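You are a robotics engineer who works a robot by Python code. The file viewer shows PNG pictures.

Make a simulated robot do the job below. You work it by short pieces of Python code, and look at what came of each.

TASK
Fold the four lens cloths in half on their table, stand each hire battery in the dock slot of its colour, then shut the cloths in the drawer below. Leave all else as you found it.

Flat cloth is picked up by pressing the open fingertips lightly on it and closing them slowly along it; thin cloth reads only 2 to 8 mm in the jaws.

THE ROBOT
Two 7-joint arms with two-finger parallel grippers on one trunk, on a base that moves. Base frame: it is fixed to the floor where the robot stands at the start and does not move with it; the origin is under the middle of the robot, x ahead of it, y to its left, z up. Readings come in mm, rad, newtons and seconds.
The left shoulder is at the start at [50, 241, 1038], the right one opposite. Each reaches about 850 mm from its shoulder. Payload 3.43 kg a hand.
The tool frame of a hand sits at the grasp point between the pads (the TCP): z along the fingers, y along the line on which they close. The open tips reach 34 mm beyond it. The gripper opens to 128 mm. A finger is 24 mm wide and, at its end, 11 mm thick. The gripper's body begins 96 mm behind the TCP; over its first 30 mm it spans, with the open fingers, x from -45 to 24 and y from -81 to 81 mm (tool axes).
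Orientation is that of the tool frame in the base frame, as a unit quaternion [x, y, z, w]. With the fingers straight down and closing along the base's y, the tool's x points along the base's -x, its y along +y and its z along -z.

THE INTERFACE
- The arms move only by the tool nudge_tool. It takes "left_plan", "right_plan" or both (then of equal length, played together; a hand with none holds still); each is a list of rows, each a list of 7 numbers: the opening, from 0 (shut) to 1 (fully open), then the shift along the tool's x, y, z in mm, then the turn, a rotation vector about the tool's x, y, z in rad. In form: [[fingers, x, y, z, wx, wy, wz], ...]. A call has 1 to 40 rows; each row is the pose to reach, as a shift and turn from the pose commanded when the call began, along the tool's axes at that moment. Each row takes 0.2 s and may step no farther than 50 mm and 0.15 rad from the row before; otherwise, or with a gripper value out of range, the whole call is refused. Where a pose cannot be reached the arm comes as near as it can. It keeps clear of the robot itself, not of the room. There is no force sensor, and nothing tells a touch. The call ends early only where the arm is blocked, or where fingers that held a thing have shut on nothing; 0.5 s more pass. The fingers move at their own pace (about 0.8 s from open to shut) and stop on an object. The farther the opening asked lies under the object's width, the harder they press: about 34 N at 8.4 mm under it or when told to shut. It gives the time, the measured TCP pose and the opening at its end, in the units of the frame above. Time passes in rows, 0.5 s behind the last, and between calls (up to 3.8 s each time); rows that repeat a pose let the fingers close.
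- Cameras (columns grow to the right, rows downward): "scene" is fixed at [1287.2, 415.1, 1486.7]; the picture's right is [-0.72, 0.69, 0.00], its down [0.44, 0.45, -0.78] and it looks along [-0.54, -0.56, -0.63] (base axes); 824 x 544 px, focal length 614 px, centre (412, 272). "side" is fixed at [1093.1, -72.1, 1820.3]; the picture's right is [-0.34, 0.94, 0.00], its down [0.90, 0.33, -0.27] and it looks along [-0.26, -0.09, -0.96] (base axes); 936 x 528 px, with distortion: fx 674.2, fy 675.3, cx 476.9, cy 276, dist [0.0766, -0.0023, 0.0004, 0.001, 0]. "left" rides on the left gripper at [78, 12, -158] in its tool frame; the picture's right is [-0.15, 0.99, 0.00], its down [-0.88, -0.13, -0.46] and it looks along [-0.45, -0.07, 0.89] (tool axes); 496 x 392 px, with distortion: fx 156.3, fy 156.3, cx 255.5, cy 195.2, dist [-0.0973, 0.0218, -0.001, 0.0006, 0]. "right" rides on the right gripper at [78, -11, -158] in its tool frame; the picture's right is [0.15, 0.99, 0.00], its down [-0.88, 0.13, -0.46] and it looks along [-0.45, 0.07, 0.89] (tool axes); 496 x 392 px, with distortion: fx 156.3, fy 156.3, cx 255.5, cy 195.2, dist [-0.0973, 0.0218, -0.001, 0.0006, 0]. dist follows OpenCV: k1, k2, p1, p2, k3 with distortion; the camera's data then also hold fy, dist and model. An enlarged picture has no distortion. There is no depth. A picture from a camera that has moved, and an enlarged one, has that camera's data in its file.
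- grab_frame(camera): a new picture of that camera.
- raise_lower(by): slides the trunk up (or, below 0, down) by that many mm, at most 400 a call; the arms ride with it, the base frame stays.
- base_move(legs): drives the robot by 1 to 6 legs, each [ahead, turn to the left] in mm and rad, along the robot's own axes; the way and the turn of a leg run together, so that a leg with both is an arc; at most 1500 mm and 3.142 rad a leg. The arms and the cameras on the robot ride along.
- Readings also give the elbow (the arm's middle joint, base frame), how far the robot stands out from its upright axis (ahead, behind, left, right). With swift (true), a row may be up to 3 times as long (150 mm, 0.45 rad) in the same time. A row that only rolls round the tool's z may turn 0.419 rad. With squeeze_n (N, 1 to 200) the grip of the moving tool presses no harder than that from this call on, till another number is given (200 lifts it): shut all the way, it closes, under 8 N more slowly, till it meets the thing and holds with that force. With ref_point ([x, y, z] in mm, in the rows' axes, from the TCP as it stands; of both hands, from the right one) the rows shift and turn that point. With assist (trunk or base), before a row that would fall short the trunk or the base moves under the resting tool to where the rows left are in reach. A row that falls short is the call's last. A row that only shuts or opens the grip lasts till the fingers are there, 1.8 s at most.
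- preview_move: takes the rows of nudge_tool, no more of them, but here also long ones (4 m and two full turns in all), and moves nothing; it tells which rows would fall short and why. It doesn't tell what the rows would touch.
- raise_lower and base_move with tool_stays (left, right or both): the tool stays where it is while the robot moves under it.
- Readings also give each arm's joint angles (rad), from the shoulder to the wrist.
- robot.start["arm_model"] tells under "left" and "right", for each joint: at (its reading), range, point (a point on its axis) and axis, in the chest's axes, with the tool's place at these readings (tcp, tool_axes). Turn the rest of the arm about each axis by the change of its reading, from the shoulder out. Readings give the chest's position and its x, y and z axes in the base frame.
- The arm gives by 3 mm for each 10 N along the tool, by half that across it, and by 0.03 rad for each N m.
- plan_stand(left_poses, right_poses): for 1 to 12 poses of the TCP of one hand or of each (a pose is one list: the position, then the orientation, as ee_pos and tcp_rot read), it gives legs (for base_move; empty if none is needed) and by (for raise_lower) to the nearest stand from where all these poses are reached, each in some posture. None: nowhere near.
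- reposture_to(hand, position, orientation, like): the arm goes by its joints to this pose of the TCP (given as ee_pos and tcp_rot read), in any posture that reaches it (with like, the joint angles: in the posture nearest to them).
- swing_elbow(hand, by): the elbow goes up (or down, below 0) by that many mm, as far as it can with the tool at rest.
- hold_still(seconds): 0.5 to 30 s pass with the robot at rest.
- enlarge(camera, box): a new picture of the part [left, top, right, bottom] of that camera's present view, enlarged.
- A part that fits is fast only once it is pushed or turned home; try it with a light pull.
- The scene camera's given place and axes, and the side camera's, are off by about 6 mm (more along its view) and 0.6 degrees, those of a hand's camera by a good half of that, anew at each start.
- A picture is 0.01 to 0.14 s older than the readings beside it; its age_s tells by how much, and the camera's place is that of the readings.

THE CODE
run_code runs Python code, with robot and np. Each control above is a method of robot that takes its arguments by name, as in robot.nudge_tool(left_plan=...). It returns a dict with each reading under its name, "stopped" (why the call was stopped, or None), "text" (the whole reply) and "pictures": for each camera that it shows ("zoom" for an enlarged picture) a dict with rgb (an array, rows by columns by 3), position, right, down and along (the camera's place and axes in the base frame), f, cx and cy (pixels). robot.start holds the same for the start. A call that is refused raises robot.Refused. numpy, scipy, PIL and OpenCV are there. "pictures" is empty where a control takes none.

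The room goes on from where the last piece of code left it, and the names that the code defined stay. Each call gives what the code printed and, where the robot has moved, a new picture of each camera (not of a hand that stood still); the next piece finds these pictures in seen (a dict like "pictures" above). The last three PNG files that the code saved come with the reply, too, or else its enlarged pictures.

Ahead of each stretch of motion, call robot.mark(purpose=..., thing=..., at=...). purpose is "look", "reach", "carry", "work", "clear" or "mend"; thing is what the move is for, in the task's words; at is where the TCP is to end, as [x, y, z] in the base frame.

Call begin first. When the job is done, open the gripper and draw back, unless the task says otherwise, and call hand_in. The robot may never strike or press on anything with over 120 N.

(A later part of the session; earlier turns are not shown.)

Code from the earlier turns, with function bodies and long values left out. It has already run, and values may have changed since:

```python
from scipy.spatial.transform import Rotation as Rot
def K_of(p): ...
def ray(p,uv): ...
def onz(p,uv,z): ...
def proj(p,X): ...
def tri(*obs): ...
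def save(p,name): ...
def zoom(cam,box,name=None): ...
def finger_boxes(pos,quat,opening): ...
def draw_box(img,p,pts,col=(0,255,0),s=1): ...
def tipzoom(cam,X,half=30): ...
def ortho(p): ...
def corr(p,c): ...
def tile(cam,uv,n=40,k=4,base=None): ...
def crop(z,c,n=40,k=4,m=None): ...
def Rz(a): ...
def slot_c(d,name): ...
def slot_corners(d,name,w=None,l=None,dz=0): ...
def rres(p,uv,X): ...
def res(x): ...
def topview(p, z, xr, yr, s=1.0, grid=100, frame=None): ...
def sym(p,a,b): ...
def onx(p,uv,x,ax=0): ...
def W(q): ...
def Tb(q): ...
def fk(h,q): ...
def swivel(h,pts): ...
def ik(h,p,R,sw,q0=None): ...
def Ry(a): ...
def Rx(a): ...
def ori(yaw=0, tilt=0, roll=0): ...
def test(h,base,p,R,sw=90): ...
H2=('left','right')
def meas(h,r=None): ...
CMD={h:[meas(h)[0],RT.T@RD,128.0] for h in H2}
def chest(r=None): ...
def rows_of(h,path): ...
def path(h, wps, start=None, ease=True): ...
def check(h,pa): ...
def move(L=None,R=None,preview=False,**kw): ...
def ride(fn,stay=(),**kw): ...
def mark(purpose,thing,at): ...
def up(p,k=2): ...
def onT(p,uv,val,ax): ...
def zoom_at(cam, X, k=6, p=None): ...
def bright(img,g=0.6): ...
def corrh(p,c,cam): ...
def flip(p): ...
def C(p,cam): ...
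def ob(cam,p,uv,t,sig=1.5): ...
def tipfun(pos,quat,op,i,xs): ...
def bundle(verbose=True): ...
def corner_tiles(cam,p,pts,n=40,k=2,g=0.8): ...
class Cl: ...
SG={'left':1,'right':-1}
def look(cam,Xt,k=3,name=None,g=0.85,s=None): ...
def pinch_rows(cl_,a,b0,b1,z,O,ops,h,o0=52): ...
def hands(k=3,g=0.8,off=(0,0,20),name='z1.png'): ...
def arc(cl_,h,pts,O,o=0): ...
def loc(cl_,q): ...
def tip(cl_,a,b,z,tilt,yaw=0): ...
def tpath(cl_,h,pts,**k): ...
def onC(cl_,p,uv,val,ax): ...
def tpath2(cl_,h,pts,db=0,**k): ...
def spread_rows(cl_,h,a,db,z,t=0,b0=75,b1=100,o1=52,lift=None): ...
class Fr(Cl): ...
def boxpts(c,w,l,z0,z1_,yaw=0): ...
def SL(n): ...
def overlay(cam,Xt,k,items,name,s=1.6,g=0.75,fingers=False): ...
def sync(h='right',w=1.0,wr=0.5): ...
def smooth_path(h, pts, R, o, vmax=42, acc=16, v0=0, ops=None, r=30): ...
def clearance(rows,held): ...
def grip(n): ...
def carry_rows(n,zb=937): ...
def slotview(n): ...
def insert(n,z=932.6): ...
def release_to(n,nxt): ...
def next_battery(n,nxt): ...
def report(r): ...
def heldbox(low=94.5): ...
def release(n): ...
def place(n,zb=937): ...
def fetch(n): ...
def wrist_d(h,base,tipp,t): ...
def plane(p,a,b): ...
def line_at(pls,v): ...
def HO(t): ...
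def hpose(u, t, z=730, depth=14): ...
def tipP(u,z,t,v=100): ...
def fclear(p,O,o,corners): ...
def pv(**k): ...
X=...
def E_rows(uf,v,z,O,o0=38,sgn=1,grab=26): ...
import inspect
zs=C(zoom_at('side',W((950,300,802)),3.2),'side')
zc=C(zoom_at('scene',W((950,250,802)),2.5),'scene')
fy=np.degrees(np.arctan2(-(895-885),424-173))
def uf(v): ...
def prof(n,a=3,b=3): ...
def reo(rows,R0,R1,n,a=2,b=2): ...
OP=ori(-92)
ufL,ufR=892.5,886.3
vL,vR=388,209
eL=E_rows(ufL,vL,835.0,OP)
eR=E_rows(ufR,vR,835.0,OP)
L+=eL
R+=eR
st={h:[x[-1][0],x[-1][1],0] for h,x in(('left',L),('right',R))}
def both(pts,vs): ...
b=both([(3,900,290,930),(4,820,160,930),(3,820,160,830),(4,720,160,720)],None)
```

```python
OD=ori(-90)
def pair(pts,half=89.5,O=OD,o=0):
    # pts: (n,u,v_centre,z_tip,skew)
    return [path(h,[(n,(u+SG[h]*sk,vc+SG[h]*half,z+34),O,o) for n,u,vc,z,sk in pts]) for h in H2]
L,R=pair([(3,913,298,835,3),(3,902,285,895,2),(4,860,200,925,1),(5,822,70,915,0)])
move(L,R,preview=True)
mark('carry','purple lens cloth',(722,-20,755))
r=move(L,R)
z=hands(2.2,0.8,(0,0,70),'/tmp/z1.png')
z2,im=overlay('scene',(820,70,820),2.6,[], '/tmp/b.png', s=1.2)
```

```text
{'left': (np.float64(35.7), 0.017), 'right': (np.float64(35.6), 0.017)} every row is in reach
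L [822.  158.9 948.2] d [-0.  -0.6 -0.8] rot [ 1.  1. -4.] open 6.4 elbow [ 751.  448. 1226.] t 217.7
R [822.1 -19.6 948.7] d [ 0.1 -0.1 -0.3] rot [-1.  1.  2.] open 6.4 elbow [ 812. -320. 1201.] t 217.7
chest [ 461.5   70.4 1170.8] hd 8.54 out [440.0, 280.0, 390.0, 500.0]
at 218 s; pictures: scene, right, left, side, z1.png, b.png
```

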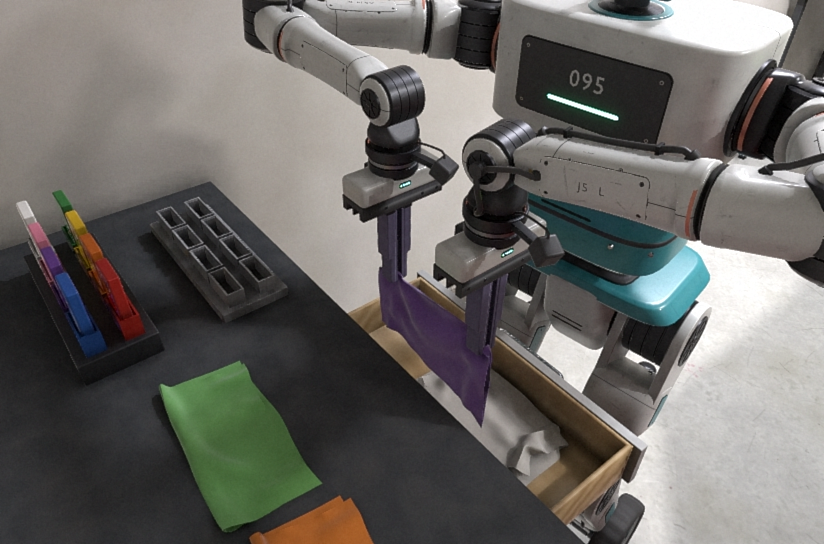

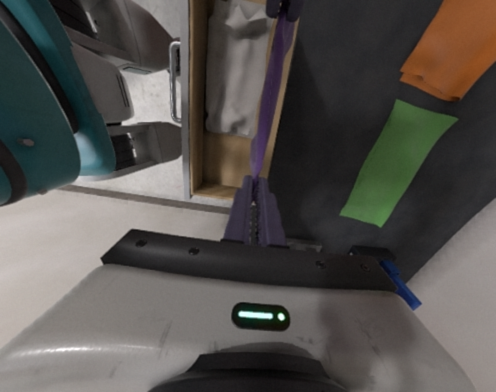

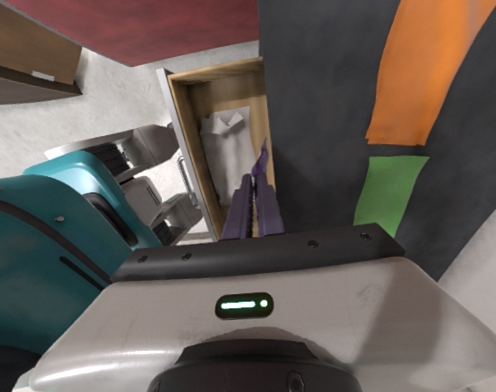

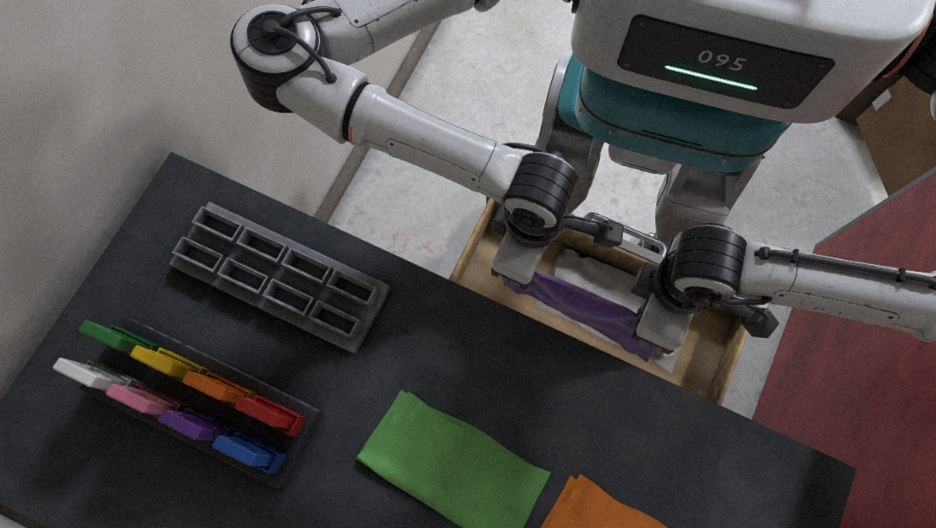

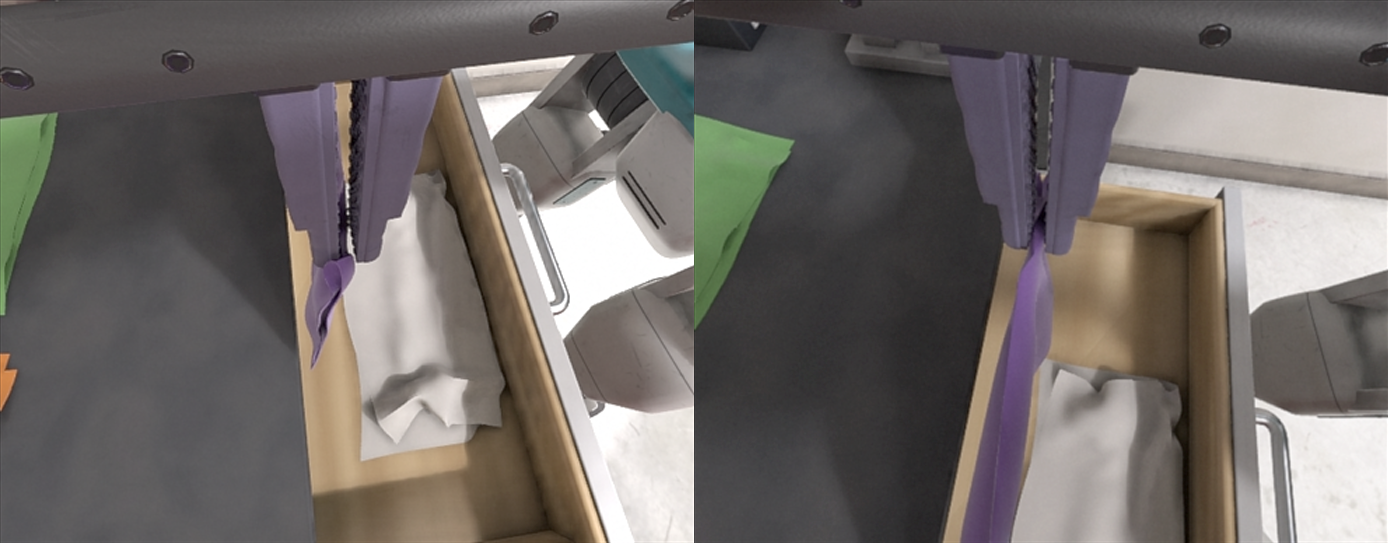

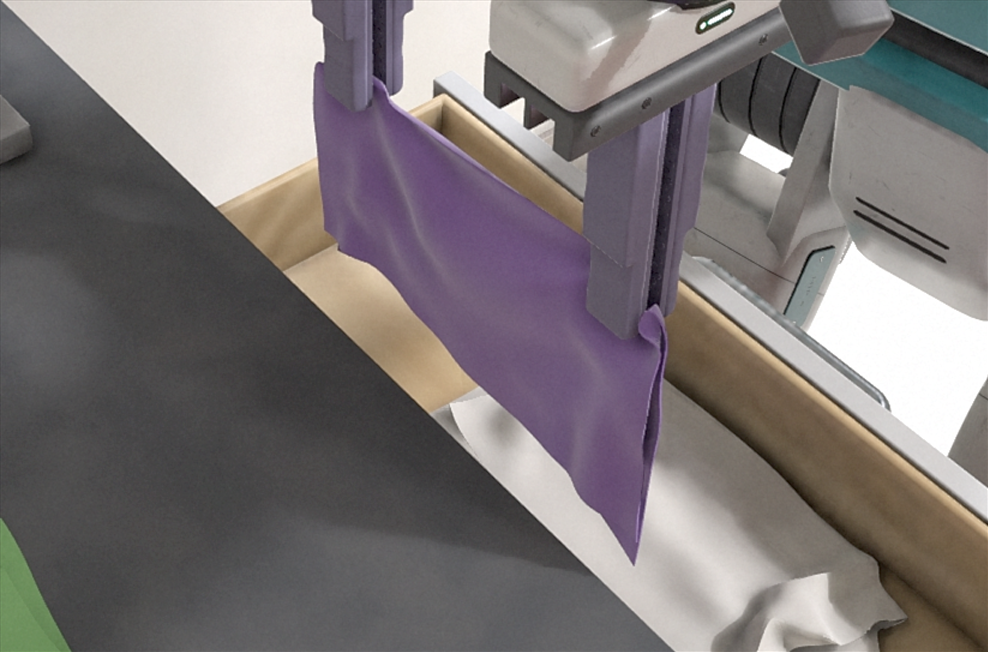

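```python
print(onT(z2,np.array([[635,563],[340,250],[470,385]]),828,0))
L,R=pair([(3,833,70,858,0),(2,830,70,822,0),(5,746,70,742,0),(2,733,70,719,0)])
def release(h,vc,u=733,z=719,half=89.5,zt=850,du=-13):
    f=lambda uu,zz,o:(np.array([uu,vc+SG[h]*half,zz+34.]),OD,o)
    return [f(u,z,17),f(u,z,17),f(u+du*0.45,z+2,17),f(u+du*0.9,z+8,17),f(u+du,z+22,17),f(u+du+3,z+52,17),f(u+du+12,z+92,17),f(u+du+22,zt-10,20),f(u+du+26,zt,24)]
L2,R2=release('left',70),release('right',70)
move(L+L2,R+R2,preview=True)
```

```text
[[828.  184.5 779.8]
 [828.  -32.7 805.8]
 [828.   69.8 795.5]]
{'left': (np.float64(41.0), 0.0), 'right': (np.float64(41.0), 0.0)} every row is in reach
at 218 s; pictures: scene, side
```

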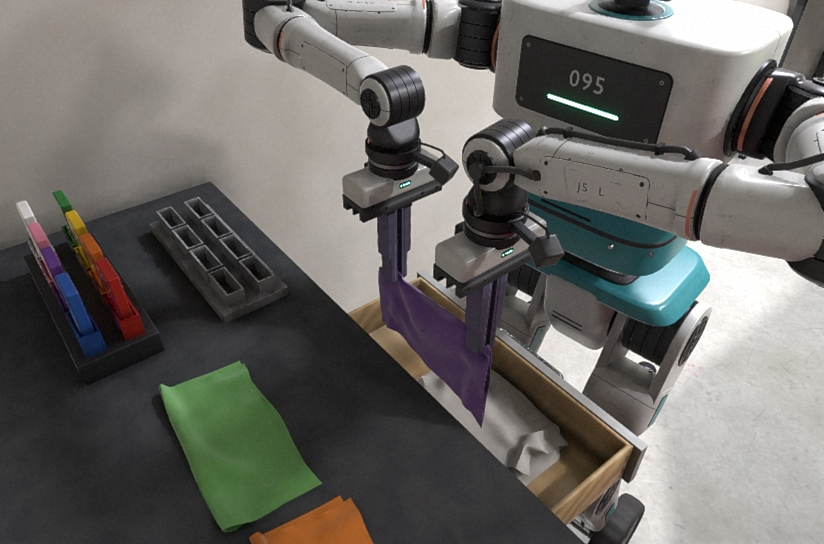

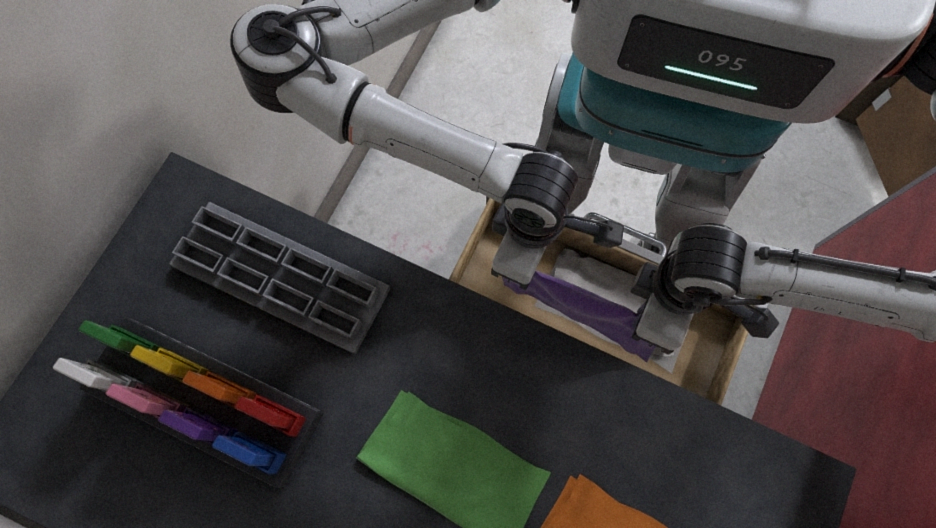

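```python
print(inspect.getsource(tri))
X=tri([(z2,(635,563)),(z['left'],(312,368))]) 
print(X, Tb(X if not isinstance(X,tuple) else X[0]))
zs,im=overlay('side',(830,70,830),4,[], '/tmp/a.png', s=1.2)
```

```text
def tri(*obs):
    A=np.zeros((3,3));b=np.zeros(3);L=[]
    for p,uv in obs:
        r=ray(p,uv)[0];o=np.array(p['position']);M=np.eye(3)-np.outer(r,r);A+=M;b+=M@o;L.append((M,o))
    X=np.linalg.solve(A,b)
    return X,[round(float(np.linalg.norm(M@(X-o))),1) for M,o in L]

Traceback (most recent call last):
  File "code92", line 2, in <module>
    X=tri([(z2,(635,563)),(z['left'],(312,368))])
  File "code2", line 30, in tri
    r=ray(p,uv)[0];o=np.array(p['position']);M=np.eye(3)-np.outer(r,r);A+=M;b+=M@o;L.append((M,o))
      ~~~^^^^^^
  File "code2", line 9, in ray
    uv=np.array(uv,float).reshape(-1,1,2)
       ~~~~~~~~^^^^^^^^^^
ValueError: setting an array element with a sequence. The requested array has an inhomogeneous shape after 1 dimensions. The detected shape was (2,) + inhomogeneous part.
at 218 s; pictures: none, as the robot has not moved
```

```python
X,e=tri((z2,(635,563)),(z['left'],(312,368))); print(Tb(X),e)
zs,im=overlay('side',(830,70,830),4,[], '/tmp/a.png', s=1.2)
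```

```text
[848.1 202.3 814.7] [0.4, 0.4]
at 218 s; pictures: a.png
```

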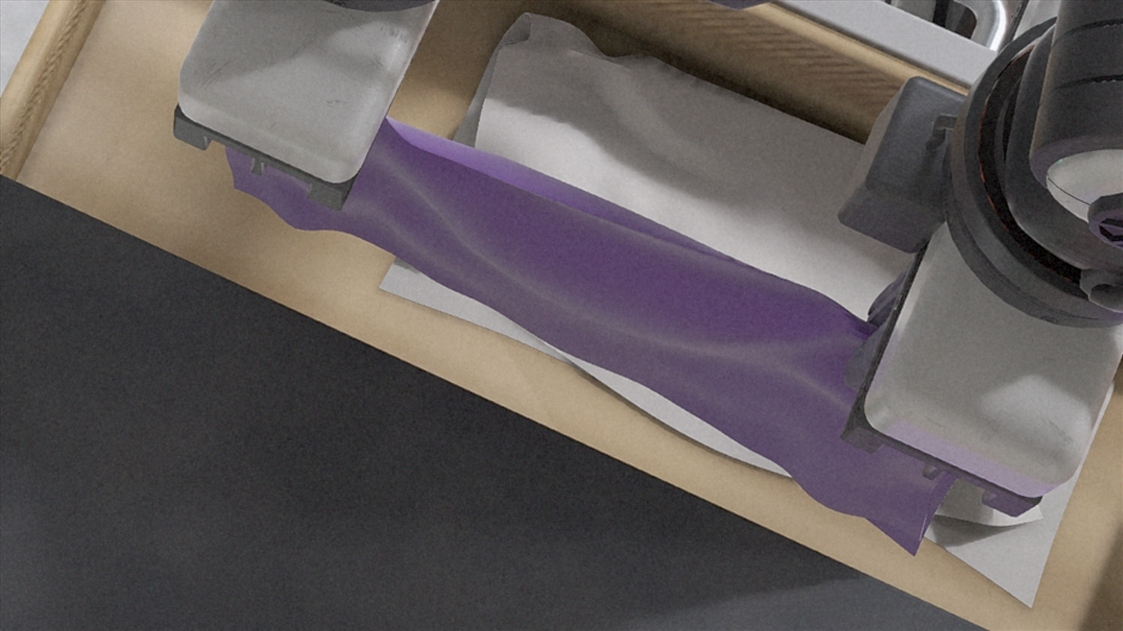

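```python
L,R=pair([(3,820,70,858,0),(2,810,70,812,0),(4,750,70,747,0),(3,733,70,719,0)])
move(L+L2,R+R2,preview=True)
r=move(L,R)
mark('clear','purple lens cloth',R2[-1][0])
r=move(L2[1:],R2[1:])
z=hands(2.2,0.8,(0,0,120),'/tmp/z1.png')
z2,im=overlay('scene',(780,90,720),3,[], '/tmp/b.png', s=1.2)
zs,im=overlay('side',(780,90,720),3.5,[], '/tmp/a.png', s=1.2)
```

```text
{'left': (np.float64(41.0), 0.0), 'right': (np.float64(41.0), 0.0)} every row is in reach
L [732.4 159.7 752.2] d [-0.6  0.2 -0.8] rot [ 3. -0. -2.] open 6.4 elbow [ 759.  431. 1116.] t 221.3
R [732.8 -19.3 753.1] d [-0.2  0.2  0.1] rot [0. 0. 2.] open 6.4 elbow [ 814. -292. 1084.] t 221.3
chest [ 461.4   70.4 1170. ] hd 8.54 out [410.0, 280.0, 380.0, 480.0]
L [745.6 159.4 883.3] d [-0.4 -0.1 -0.7] rot [ 4.  1. -2.] open 24.4 elbow [ 755.  449. 1196.] t 228.2
R [746.2 -19.5 884.4] d [0.2 0.  0.4] rot [-0. -3.  3.] open 24.4 elbow [ 820. -308. 1161.] t 228.2
chest [ 461.3   70.4 1174.3] hd 8.54 out [400.0, 280.0, 390.0, 490.0]
at 228 s; pictures: scene, right, left, side, z1.png, b.png, a.png
```

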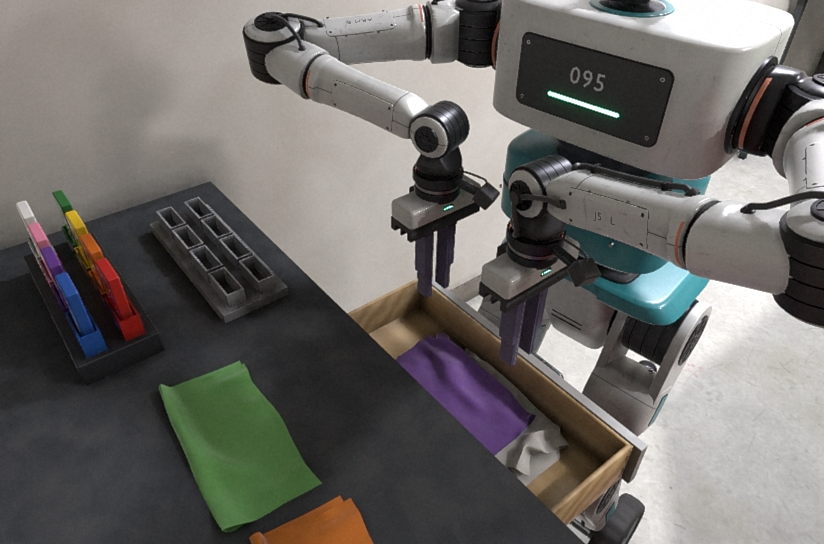

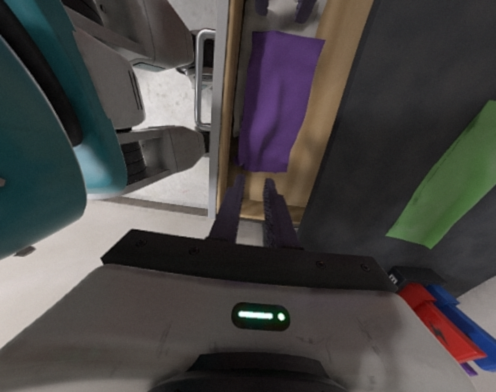

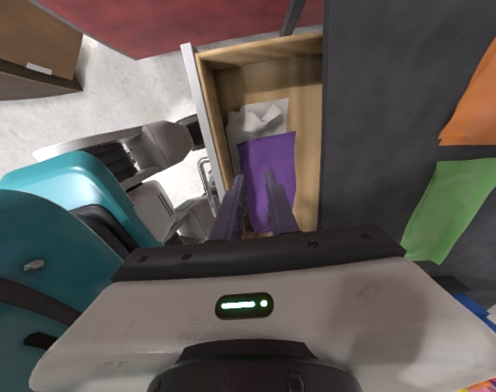

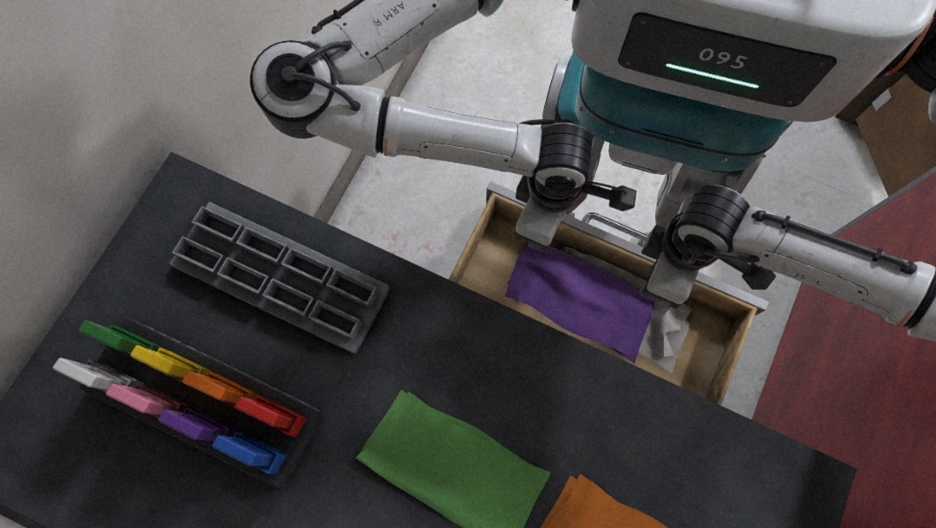

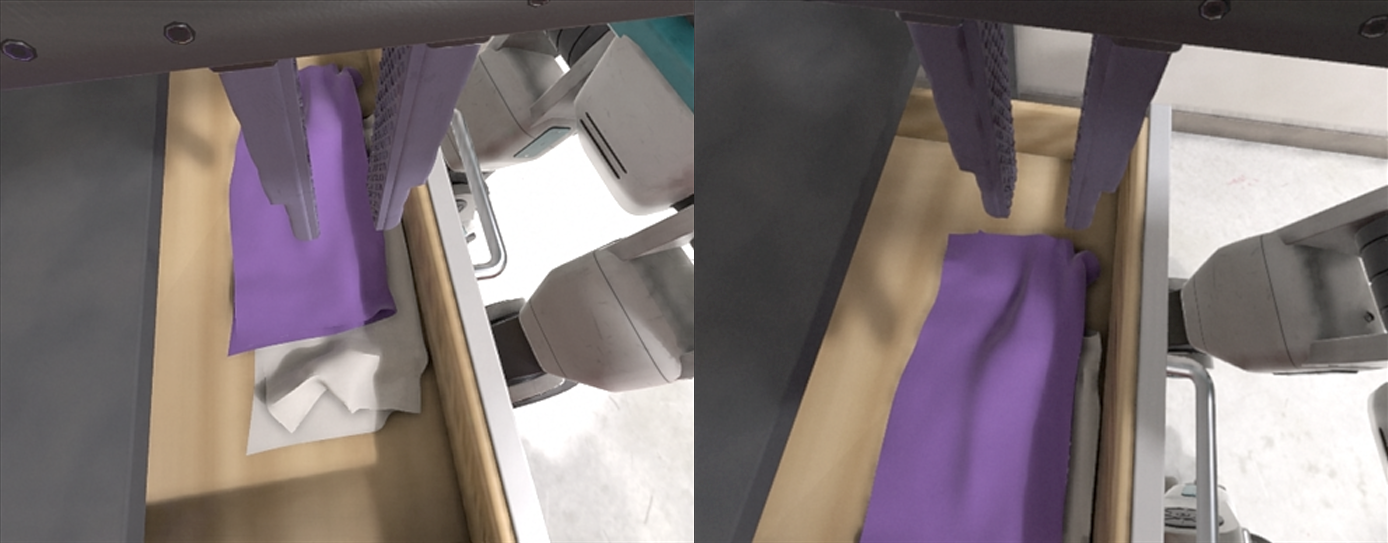

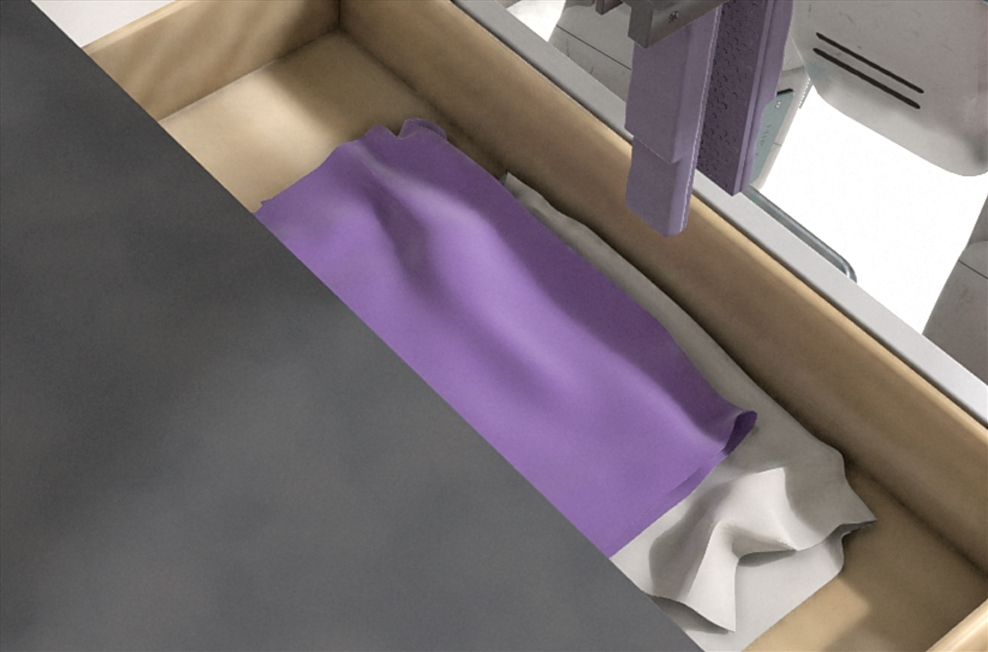

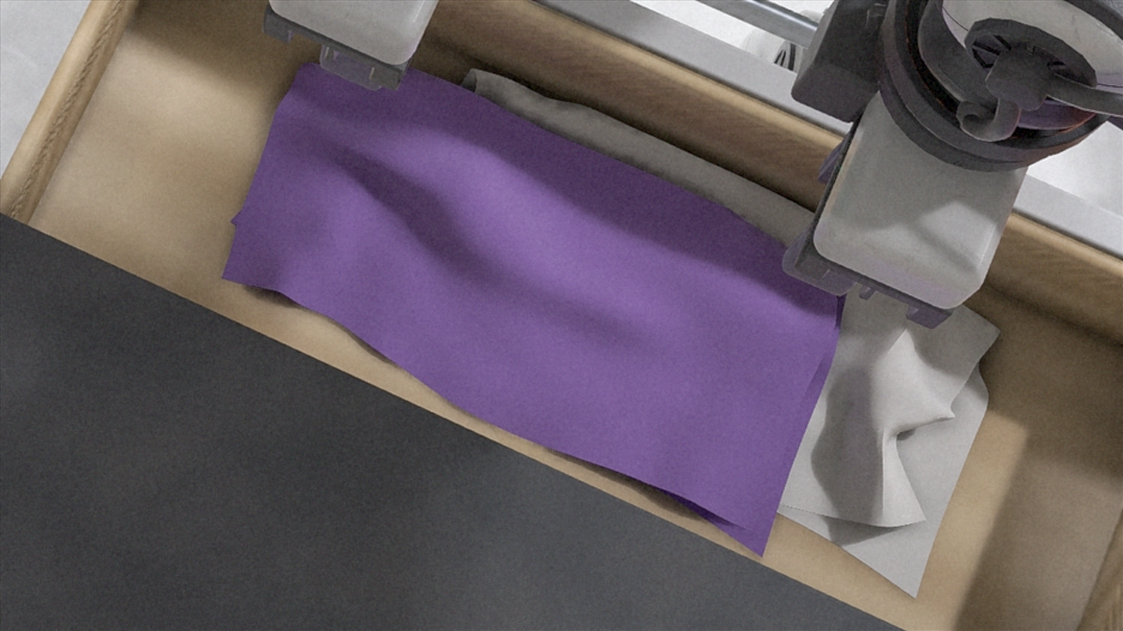

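```python
za=look('right',(540,70,720),2.2,'/tmp/a.png',0.9,2.0)
zb=look('left',(540,70,720),2.2,'/tmp/b.png',0.9,2.0)
zc,im=overlay('scene',(540,70,760),2.6,[], '/tmp/c.png', s=1.2)
print(za['rgb'].shape)
```

```text
(776, 992, 3)
at 228 s; pictures: a.png, b.png, c.png
```

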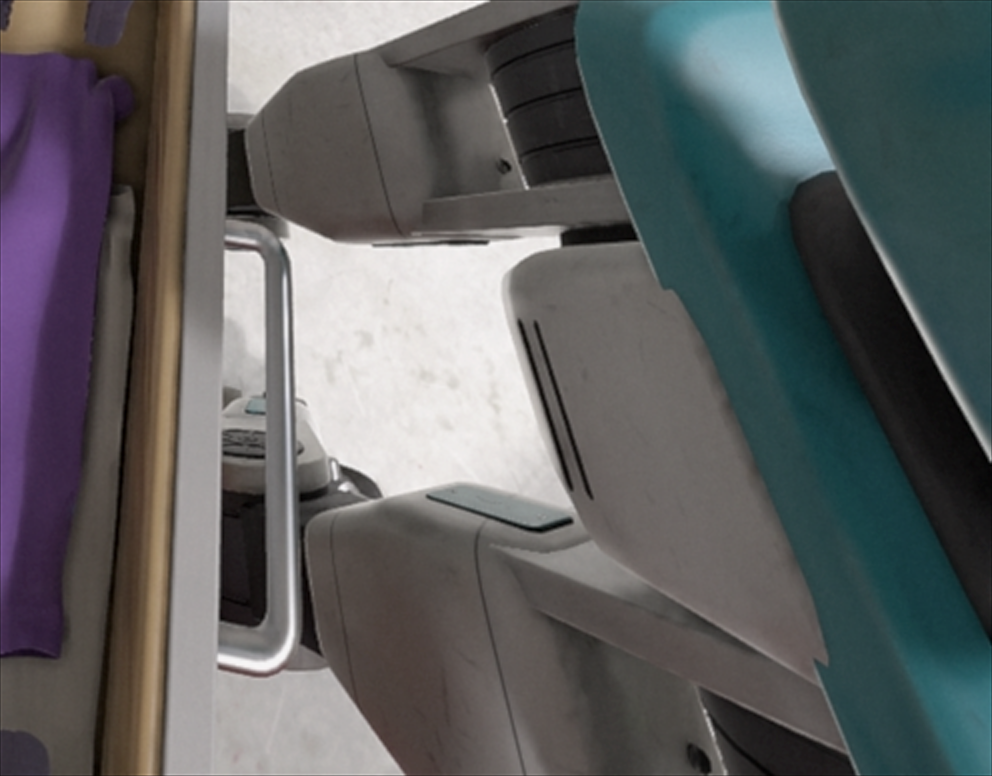

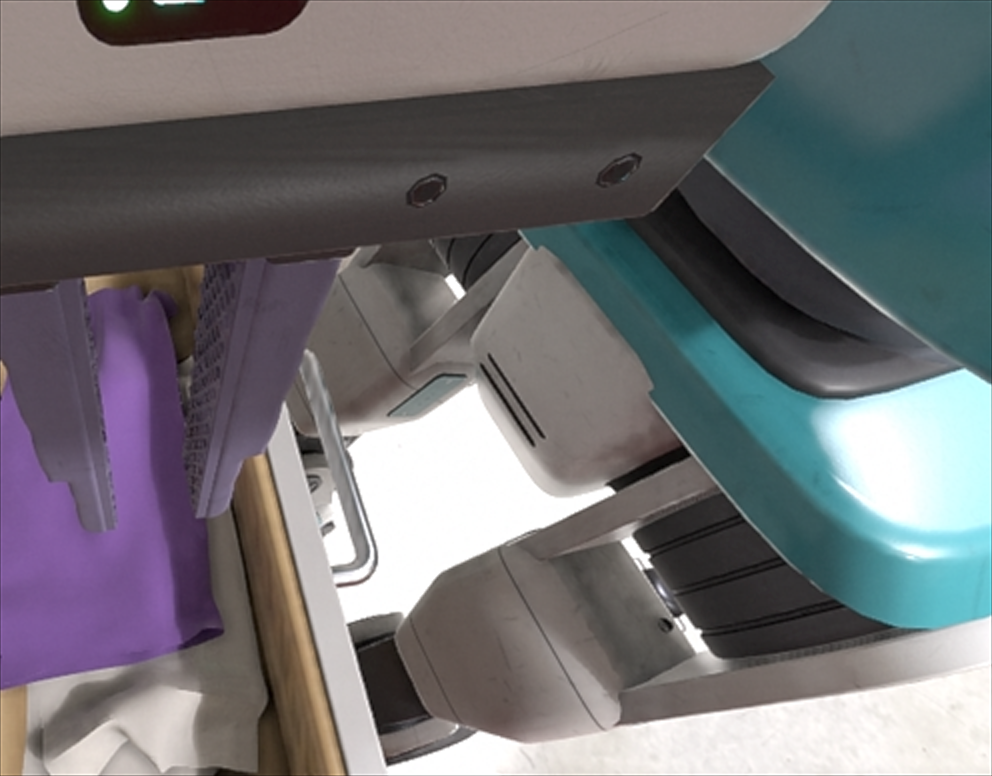

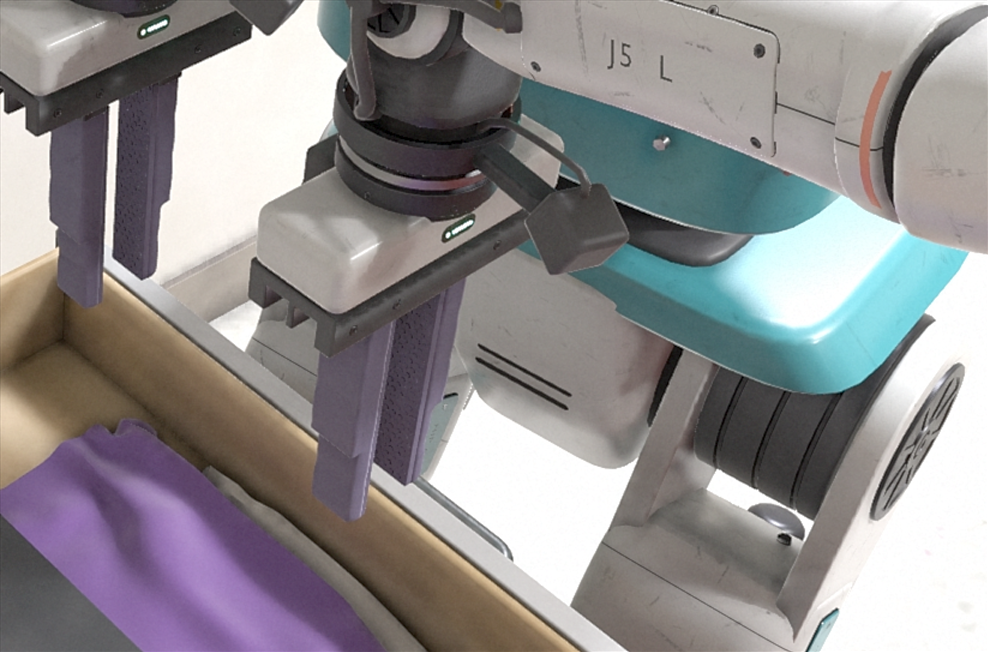

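```python
for n,obs in {'ventL':((za,(569,488)),(zb,(534,445)),(zc,(568,408))),'ventR':((za,(519,320)),(zb,(481,364)),(zc,(477,360))),'notchL':((za,(815,660)),(zb,(651,389)),(zc,(615,310))),'screw':((za,(698,757)),(zb,(666,624)),(zc,(784,538))),'thighline':((za,(478,535)),(zb,(497,548)),(zc,(603,542))),'knee':((za,(330,530)),(zb,(410,610)))}.items():
    X,e=tri(*obs); print(n,Tb(X),e)
zs=C(zoom_at('side',W((1110,0,802)),3.0),'side')
a=bright(topview(zs,804,(1020,1210),(-150,160),2.6,20,W),0.7)
zs=C(zoom_at('scene',W((1110,20,802)),2.5),'scene')
b=bright(topview(zs,804,(1020,1210),(-150,160),2.6,20,W),0.7)
save(np.vstack([a,b]),'/tmp/a.png')
```

```text
ventL [506.9 108.9 714.9] [1.0, 0.7, 1.0]
ventR [514.9  48.6 713.3] [0.4, 0.4, 0.4]
notchL [510.9 124.4 803.1] [0.7, 0.8, 0.2]
screw [413.1 211.9 631.6] [1.2, 1.0, 1.0]
thighline [499.7 147.8 631. ] [0.7, 1.8, 1.4]
knee [547.  172.1 565.2] [1.0, 1.0]
at 228 s; pictures: a.png
```

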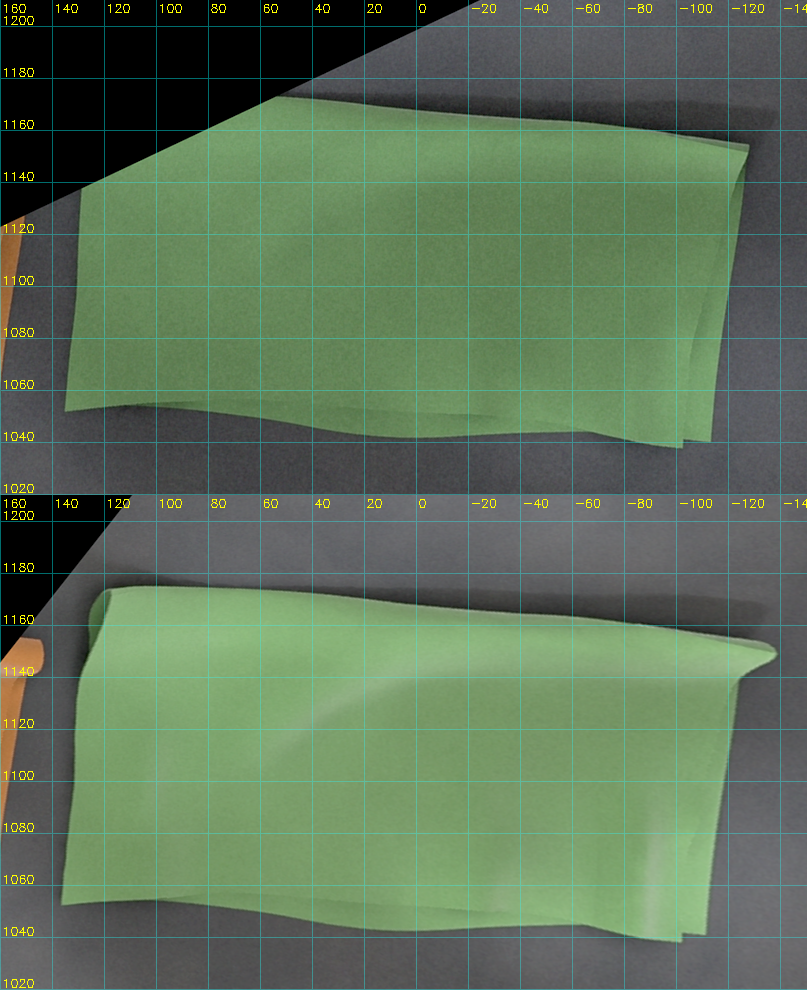

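```python
def emu(base,poses):
    c,Rc=chest(); u,v,hd,zc=base; Rb=Rz(np.radians(hd)); D=Rc@Rb.T; out={}
    for h,(p,O) in poses.items():
        pp=c+D@(np.array(p,float)-[u,v,zc]); OO=D@O
        out[h]=path(h,[(12,pp+[-10,0,25],OO,38),(2,pp,OO,38)])
        S_=np.array([u,v,zc])+Rb@np.array([50,SG[h]*241,0]); print(h,round(np.linalg.norm(np.array(p)-236*O[:,2]-S_)),end=' ')
    print(base,robot.preview_move(**{h+'_plan':rows_of(h,pa) for h,pa in out.items()})['text'][:260])
OG=ori(-95)
G={'left':((1167.5,89,835),OG),'right':((1152,-89,835),OG)}
for b in[(550,72,-6,1174),(545,72,-6,1174),(538,72,-6,1174),(530,72,-6,1174)]: emu(b,G)
for lean in(0,6,10):
    OO=ori(-95); ORr=Rx(np.radians(lean))@OO
    Oo={'left':((1170,358,835),OO),'right':(np.array((1152,172,801))-34*ORr[:,2],ORr)}
    print(lean,ORr[:,2])
    for b in[(552,82,6.5,1174),(552,98,6,1174)]: emu(b,Oo)
```

```text
left 594 right 593 (550, 72, -6, 1174) every row is in reach
left 598 right 597 (545, 72, -6, 1174) every row is in reach
left 605 right 604 (538, 72, -6, 1174) every row is in reach
left 612 right 612 (530, 72, -6, 1174) every row is in reach
0 [ 0.  0. -1.]
left 605 right 624 (552, 82, 6.5, 1174) right hand would fall short: row 13, 14 (row 13: the arm is stretched; short by 17.0 mm and 0.0 rad; no clear posture reaches the last pose from here; it does with the base 100.0 mm ahead and 0.0 to the left; it does with the tool turned by [0.157, -0.209, 0.0
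left 603 right 618 (552, 98, 6, 1174) right hand would fall short: row 13, 14 (row 13: the arm would meet the robot's body; short by 5.0 mm and 0.0 rad; the last pose is in reach with the trunk moved by -100.0 mm; with assist the robot looks for a place from which the rows are in reach)
6 [ 0.   0.1 -1. ]
left 605 right 610 (552, 82, 6.5, 1174) every row is in reach
left 603 right 604 (552, 98, 6, 1174) every row is in reach
10 [ 0.   0.2 -1. ]
left 605 right 601 (552, 82, 6.5, 1174) every row is in reach
left 603 right 596 (552, 98, 6, 1174) every row is in reach
at 228 s; pictures: scene, side
```

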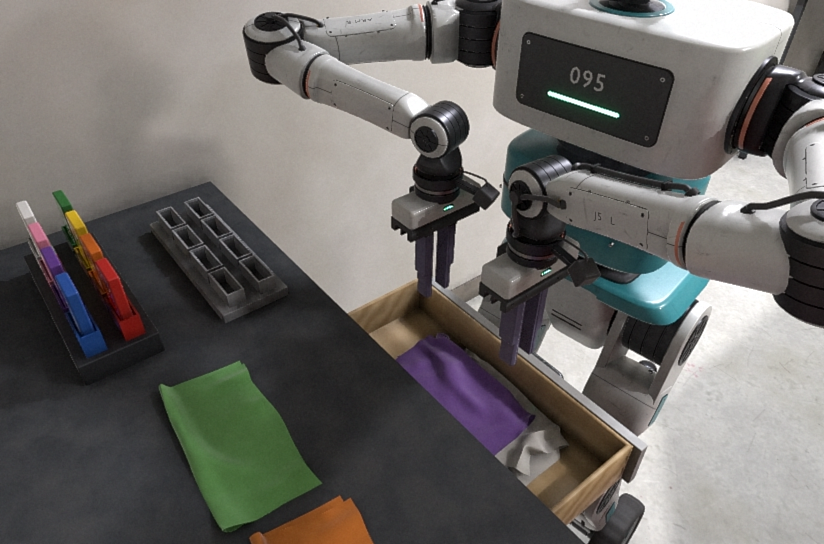

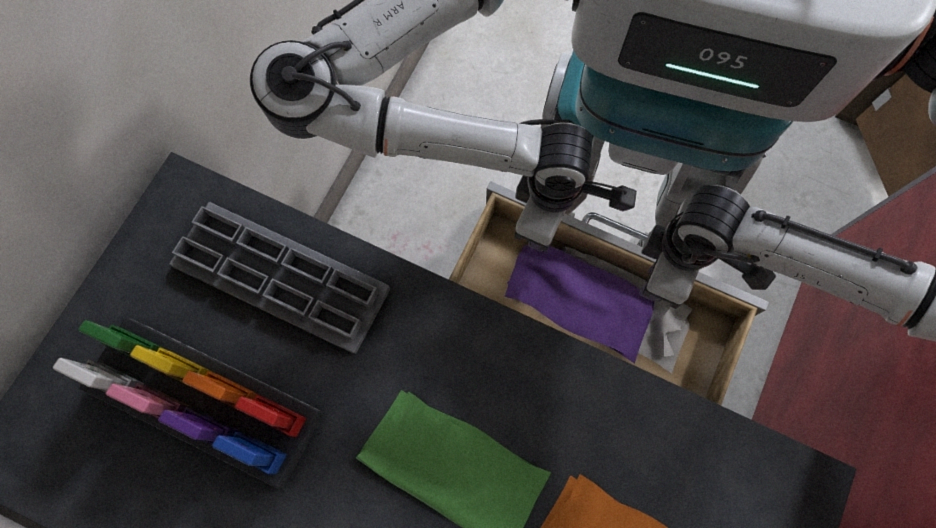

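```python
mark('reach','green lens cloth',(1133,-89,835))
r=ride(robot.base_move,legs=[[87,-0.253]])
for h in H2: sync(h,1,1)
zs,im=overlay('side',(640,90,730),3.5,[], '/tmp/a.png', s=1.2)
```

```text
L [846.3  85.  883. ] d [-0.4 -0.1 -1.2] rot [ 3.  2. -2.] open 24.4 elbow [ 929.  363. 1196.] t 233.2
R [800.4 -87.8 883.9] d [-0.3  0.1 -0.2] rot [ 1. -2.  3.] open 24.4 elbow [ 798. -385. 1161.] t 233.2
chest [ 548.6   72.2 1174.4] hd -6.36 out [400.0, 280.0, 390.0, 490.0]
at 233 s; pictures: scene, right, left, side, a.png
```

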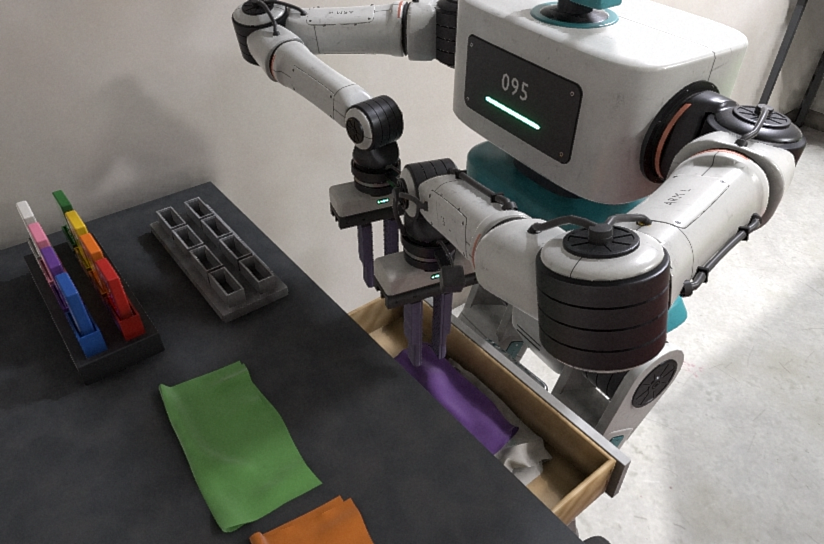

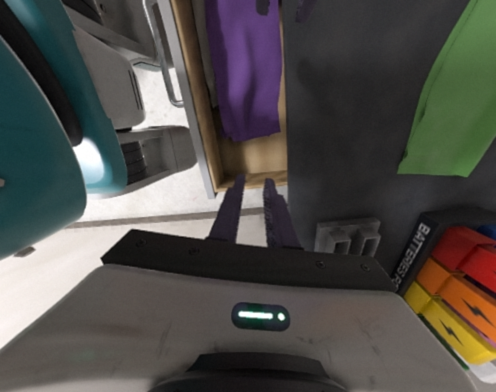

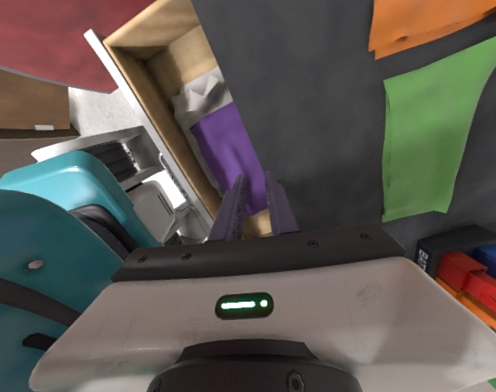

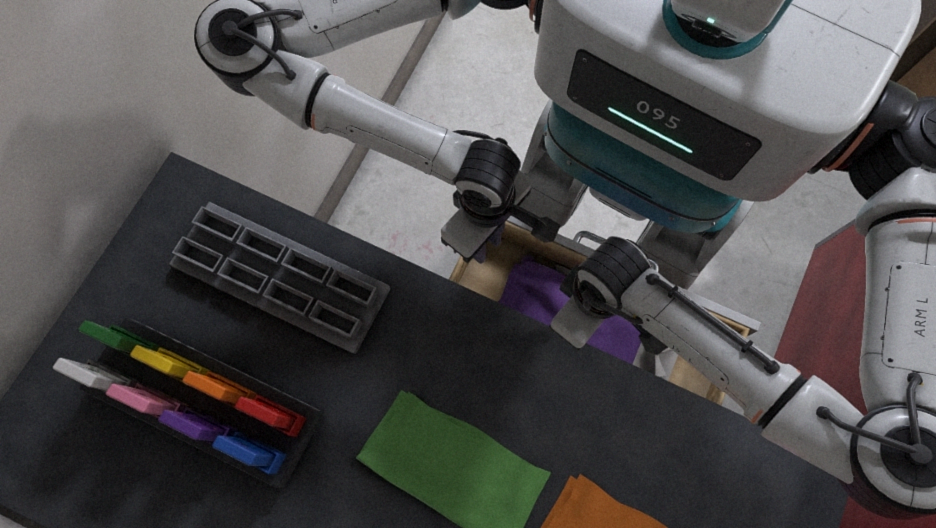

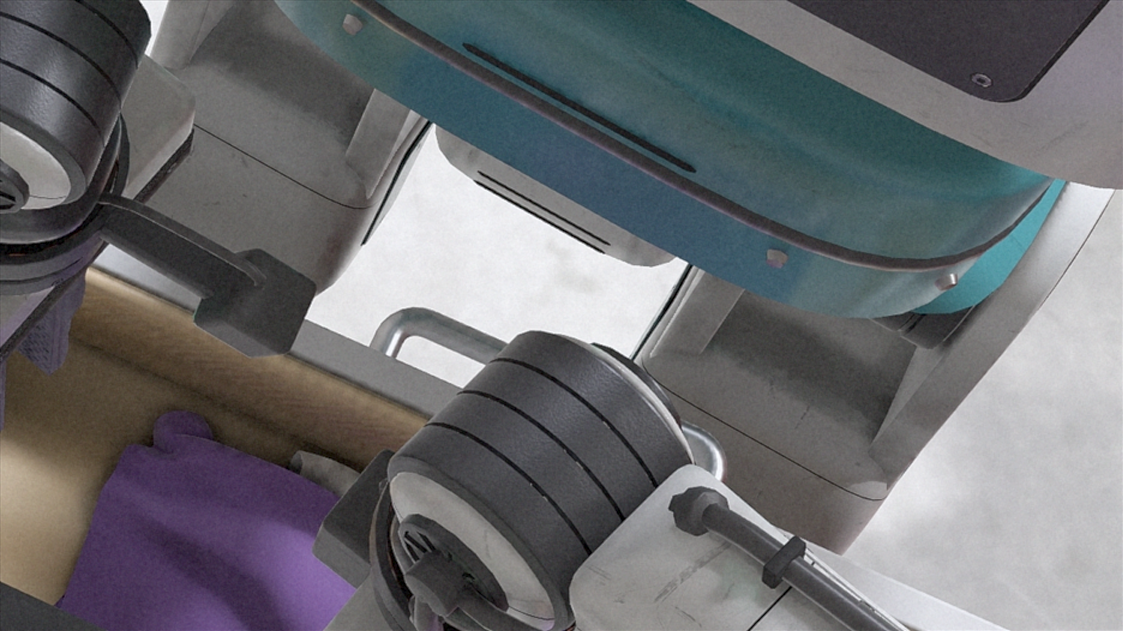

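```python
print(r['text'][:900])
print('handle',onT(zs,np.array([[430,322],[490,348],[712,455]]),730,2))
print('panel top outer',onT(zs,np.array([[310,322],[450,385]]),773,2))
zc,im=overlay('scene',(660,260,690),4,[], '/tmp/c.png', s=1.2)
za=look('right',(640,60,700),2.6,'/tmp/a.png',0.9,2.0)
zb=look('left',(640,150,700),2.6,'/tmp/b.png',0.9,2.0)
```

```text
time_s: 233.2
left_ee_pos: [850.6, 0.3, 883.0]
left_tcp_rot: [0.822, 0.57, 0.0, -0.002]
left_opening: 24.4
left_joint angles: [1.662, 0.356, -1.854, 2.176, 1.503, -1.318, 0.099]
left_elbow: [961.0, 269.0, 1196.0]
right_ee_pos: [787.7, -167.1, 883.9]
right_tcp_rot: [0.823, 0.568, -0.001, 0.0]
right_opening: 24.4
right_joint angles: [1.534, 0.705, -1.773, 2.428, -1.759, 1.447, 0.319]
right_elbow: [756.0, -463.0, 1161.0]
trunk travel left (down, up): [-346.0, 55.0]
robot x, y, heading: [557.4, 15.1, -0.204]
stands out: [400.0, 280.0, 390.0, 490.0]
chest position: [553.1, 17.2, 1174.4]
chest axes: [[0.9779, -0.2093, 0.0002], [0.2093, 0.9779, 0.0001], [-0.0002, -0.0001, 1.0]]
handle [[666.4  43.7 730. ]
 [666.3  70.1 730. ]
 [670.2 168.2 730. ]]
panel top outer [[703.3   1.  773. ]
 [703.9  60.6 773. ]]
at 233 s; pictures: c.png, a.png, b.png
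```

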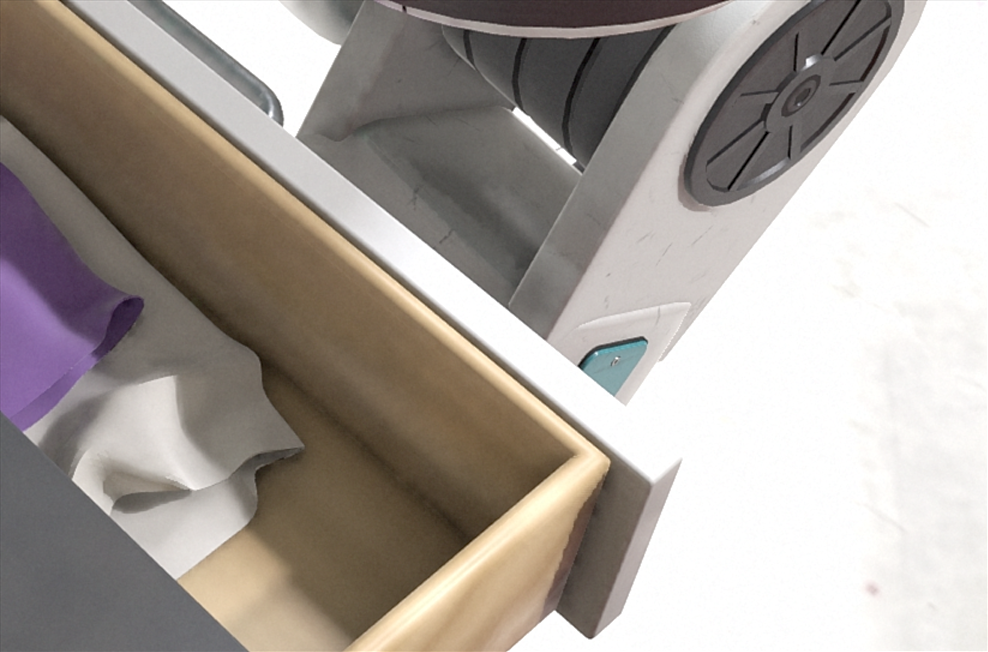

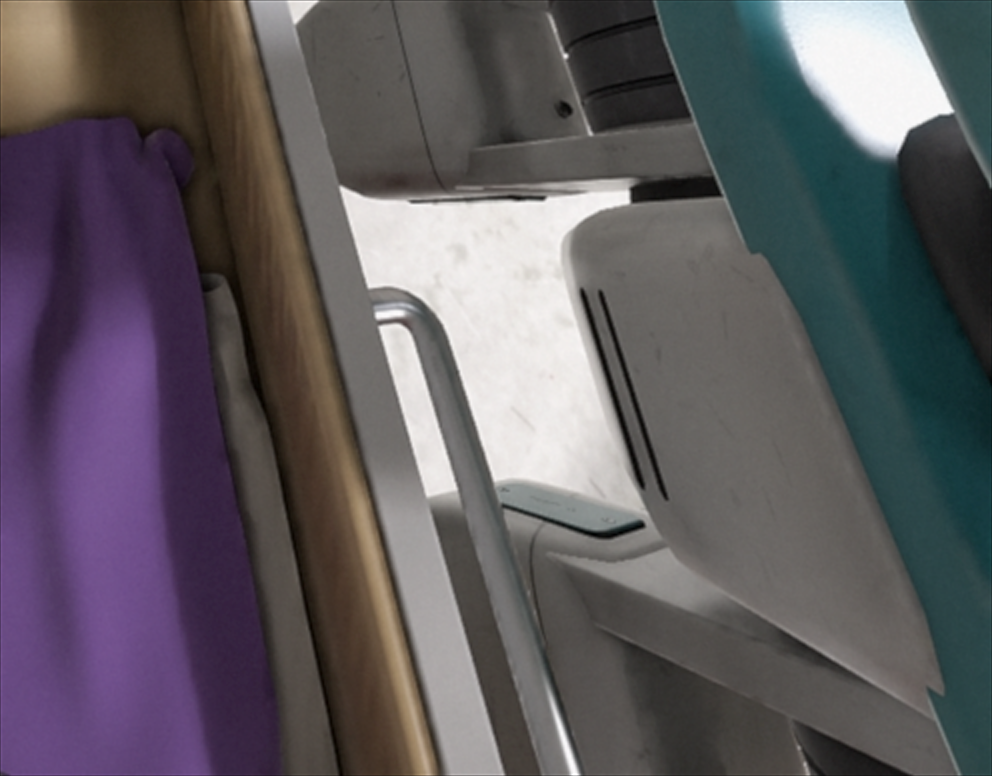

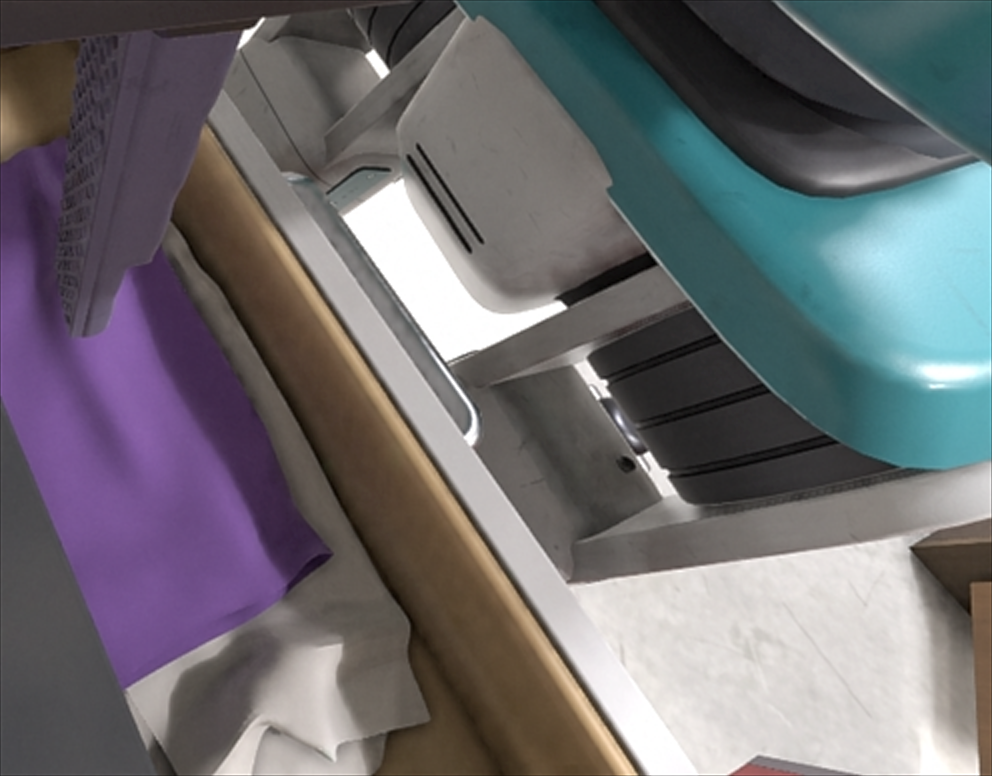

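```python
ufL,ufR=1174.5,1159; vL,vR=89,-89
eL=E_rows(ufL,vL,834.8,OG,sgn=-1); eR=E_rows(ufR,vR,834.8,OG,sgn=-1)
L=path('left',[(11,eL[0][0]+[-8,0,26],OG,38),(3,eL[0][0]+[0,0,4],None,38),(1,eL[0][0],None,38)])
R=path('right',[(11,eR[0][0]+[-8,0,26],OG,38),(3,eR[0][0]+[0,0,4],None,38),(1,eR[0][0],None,38)])
L+=eL;R+=eR
move(L,R,preview=True)
```

```text
{'left': (np.float64(41.6), 0.023), 'right': (np.float64(45.7), 0.024)} every row is in reach
at 233 s; pictures: scene, side
```

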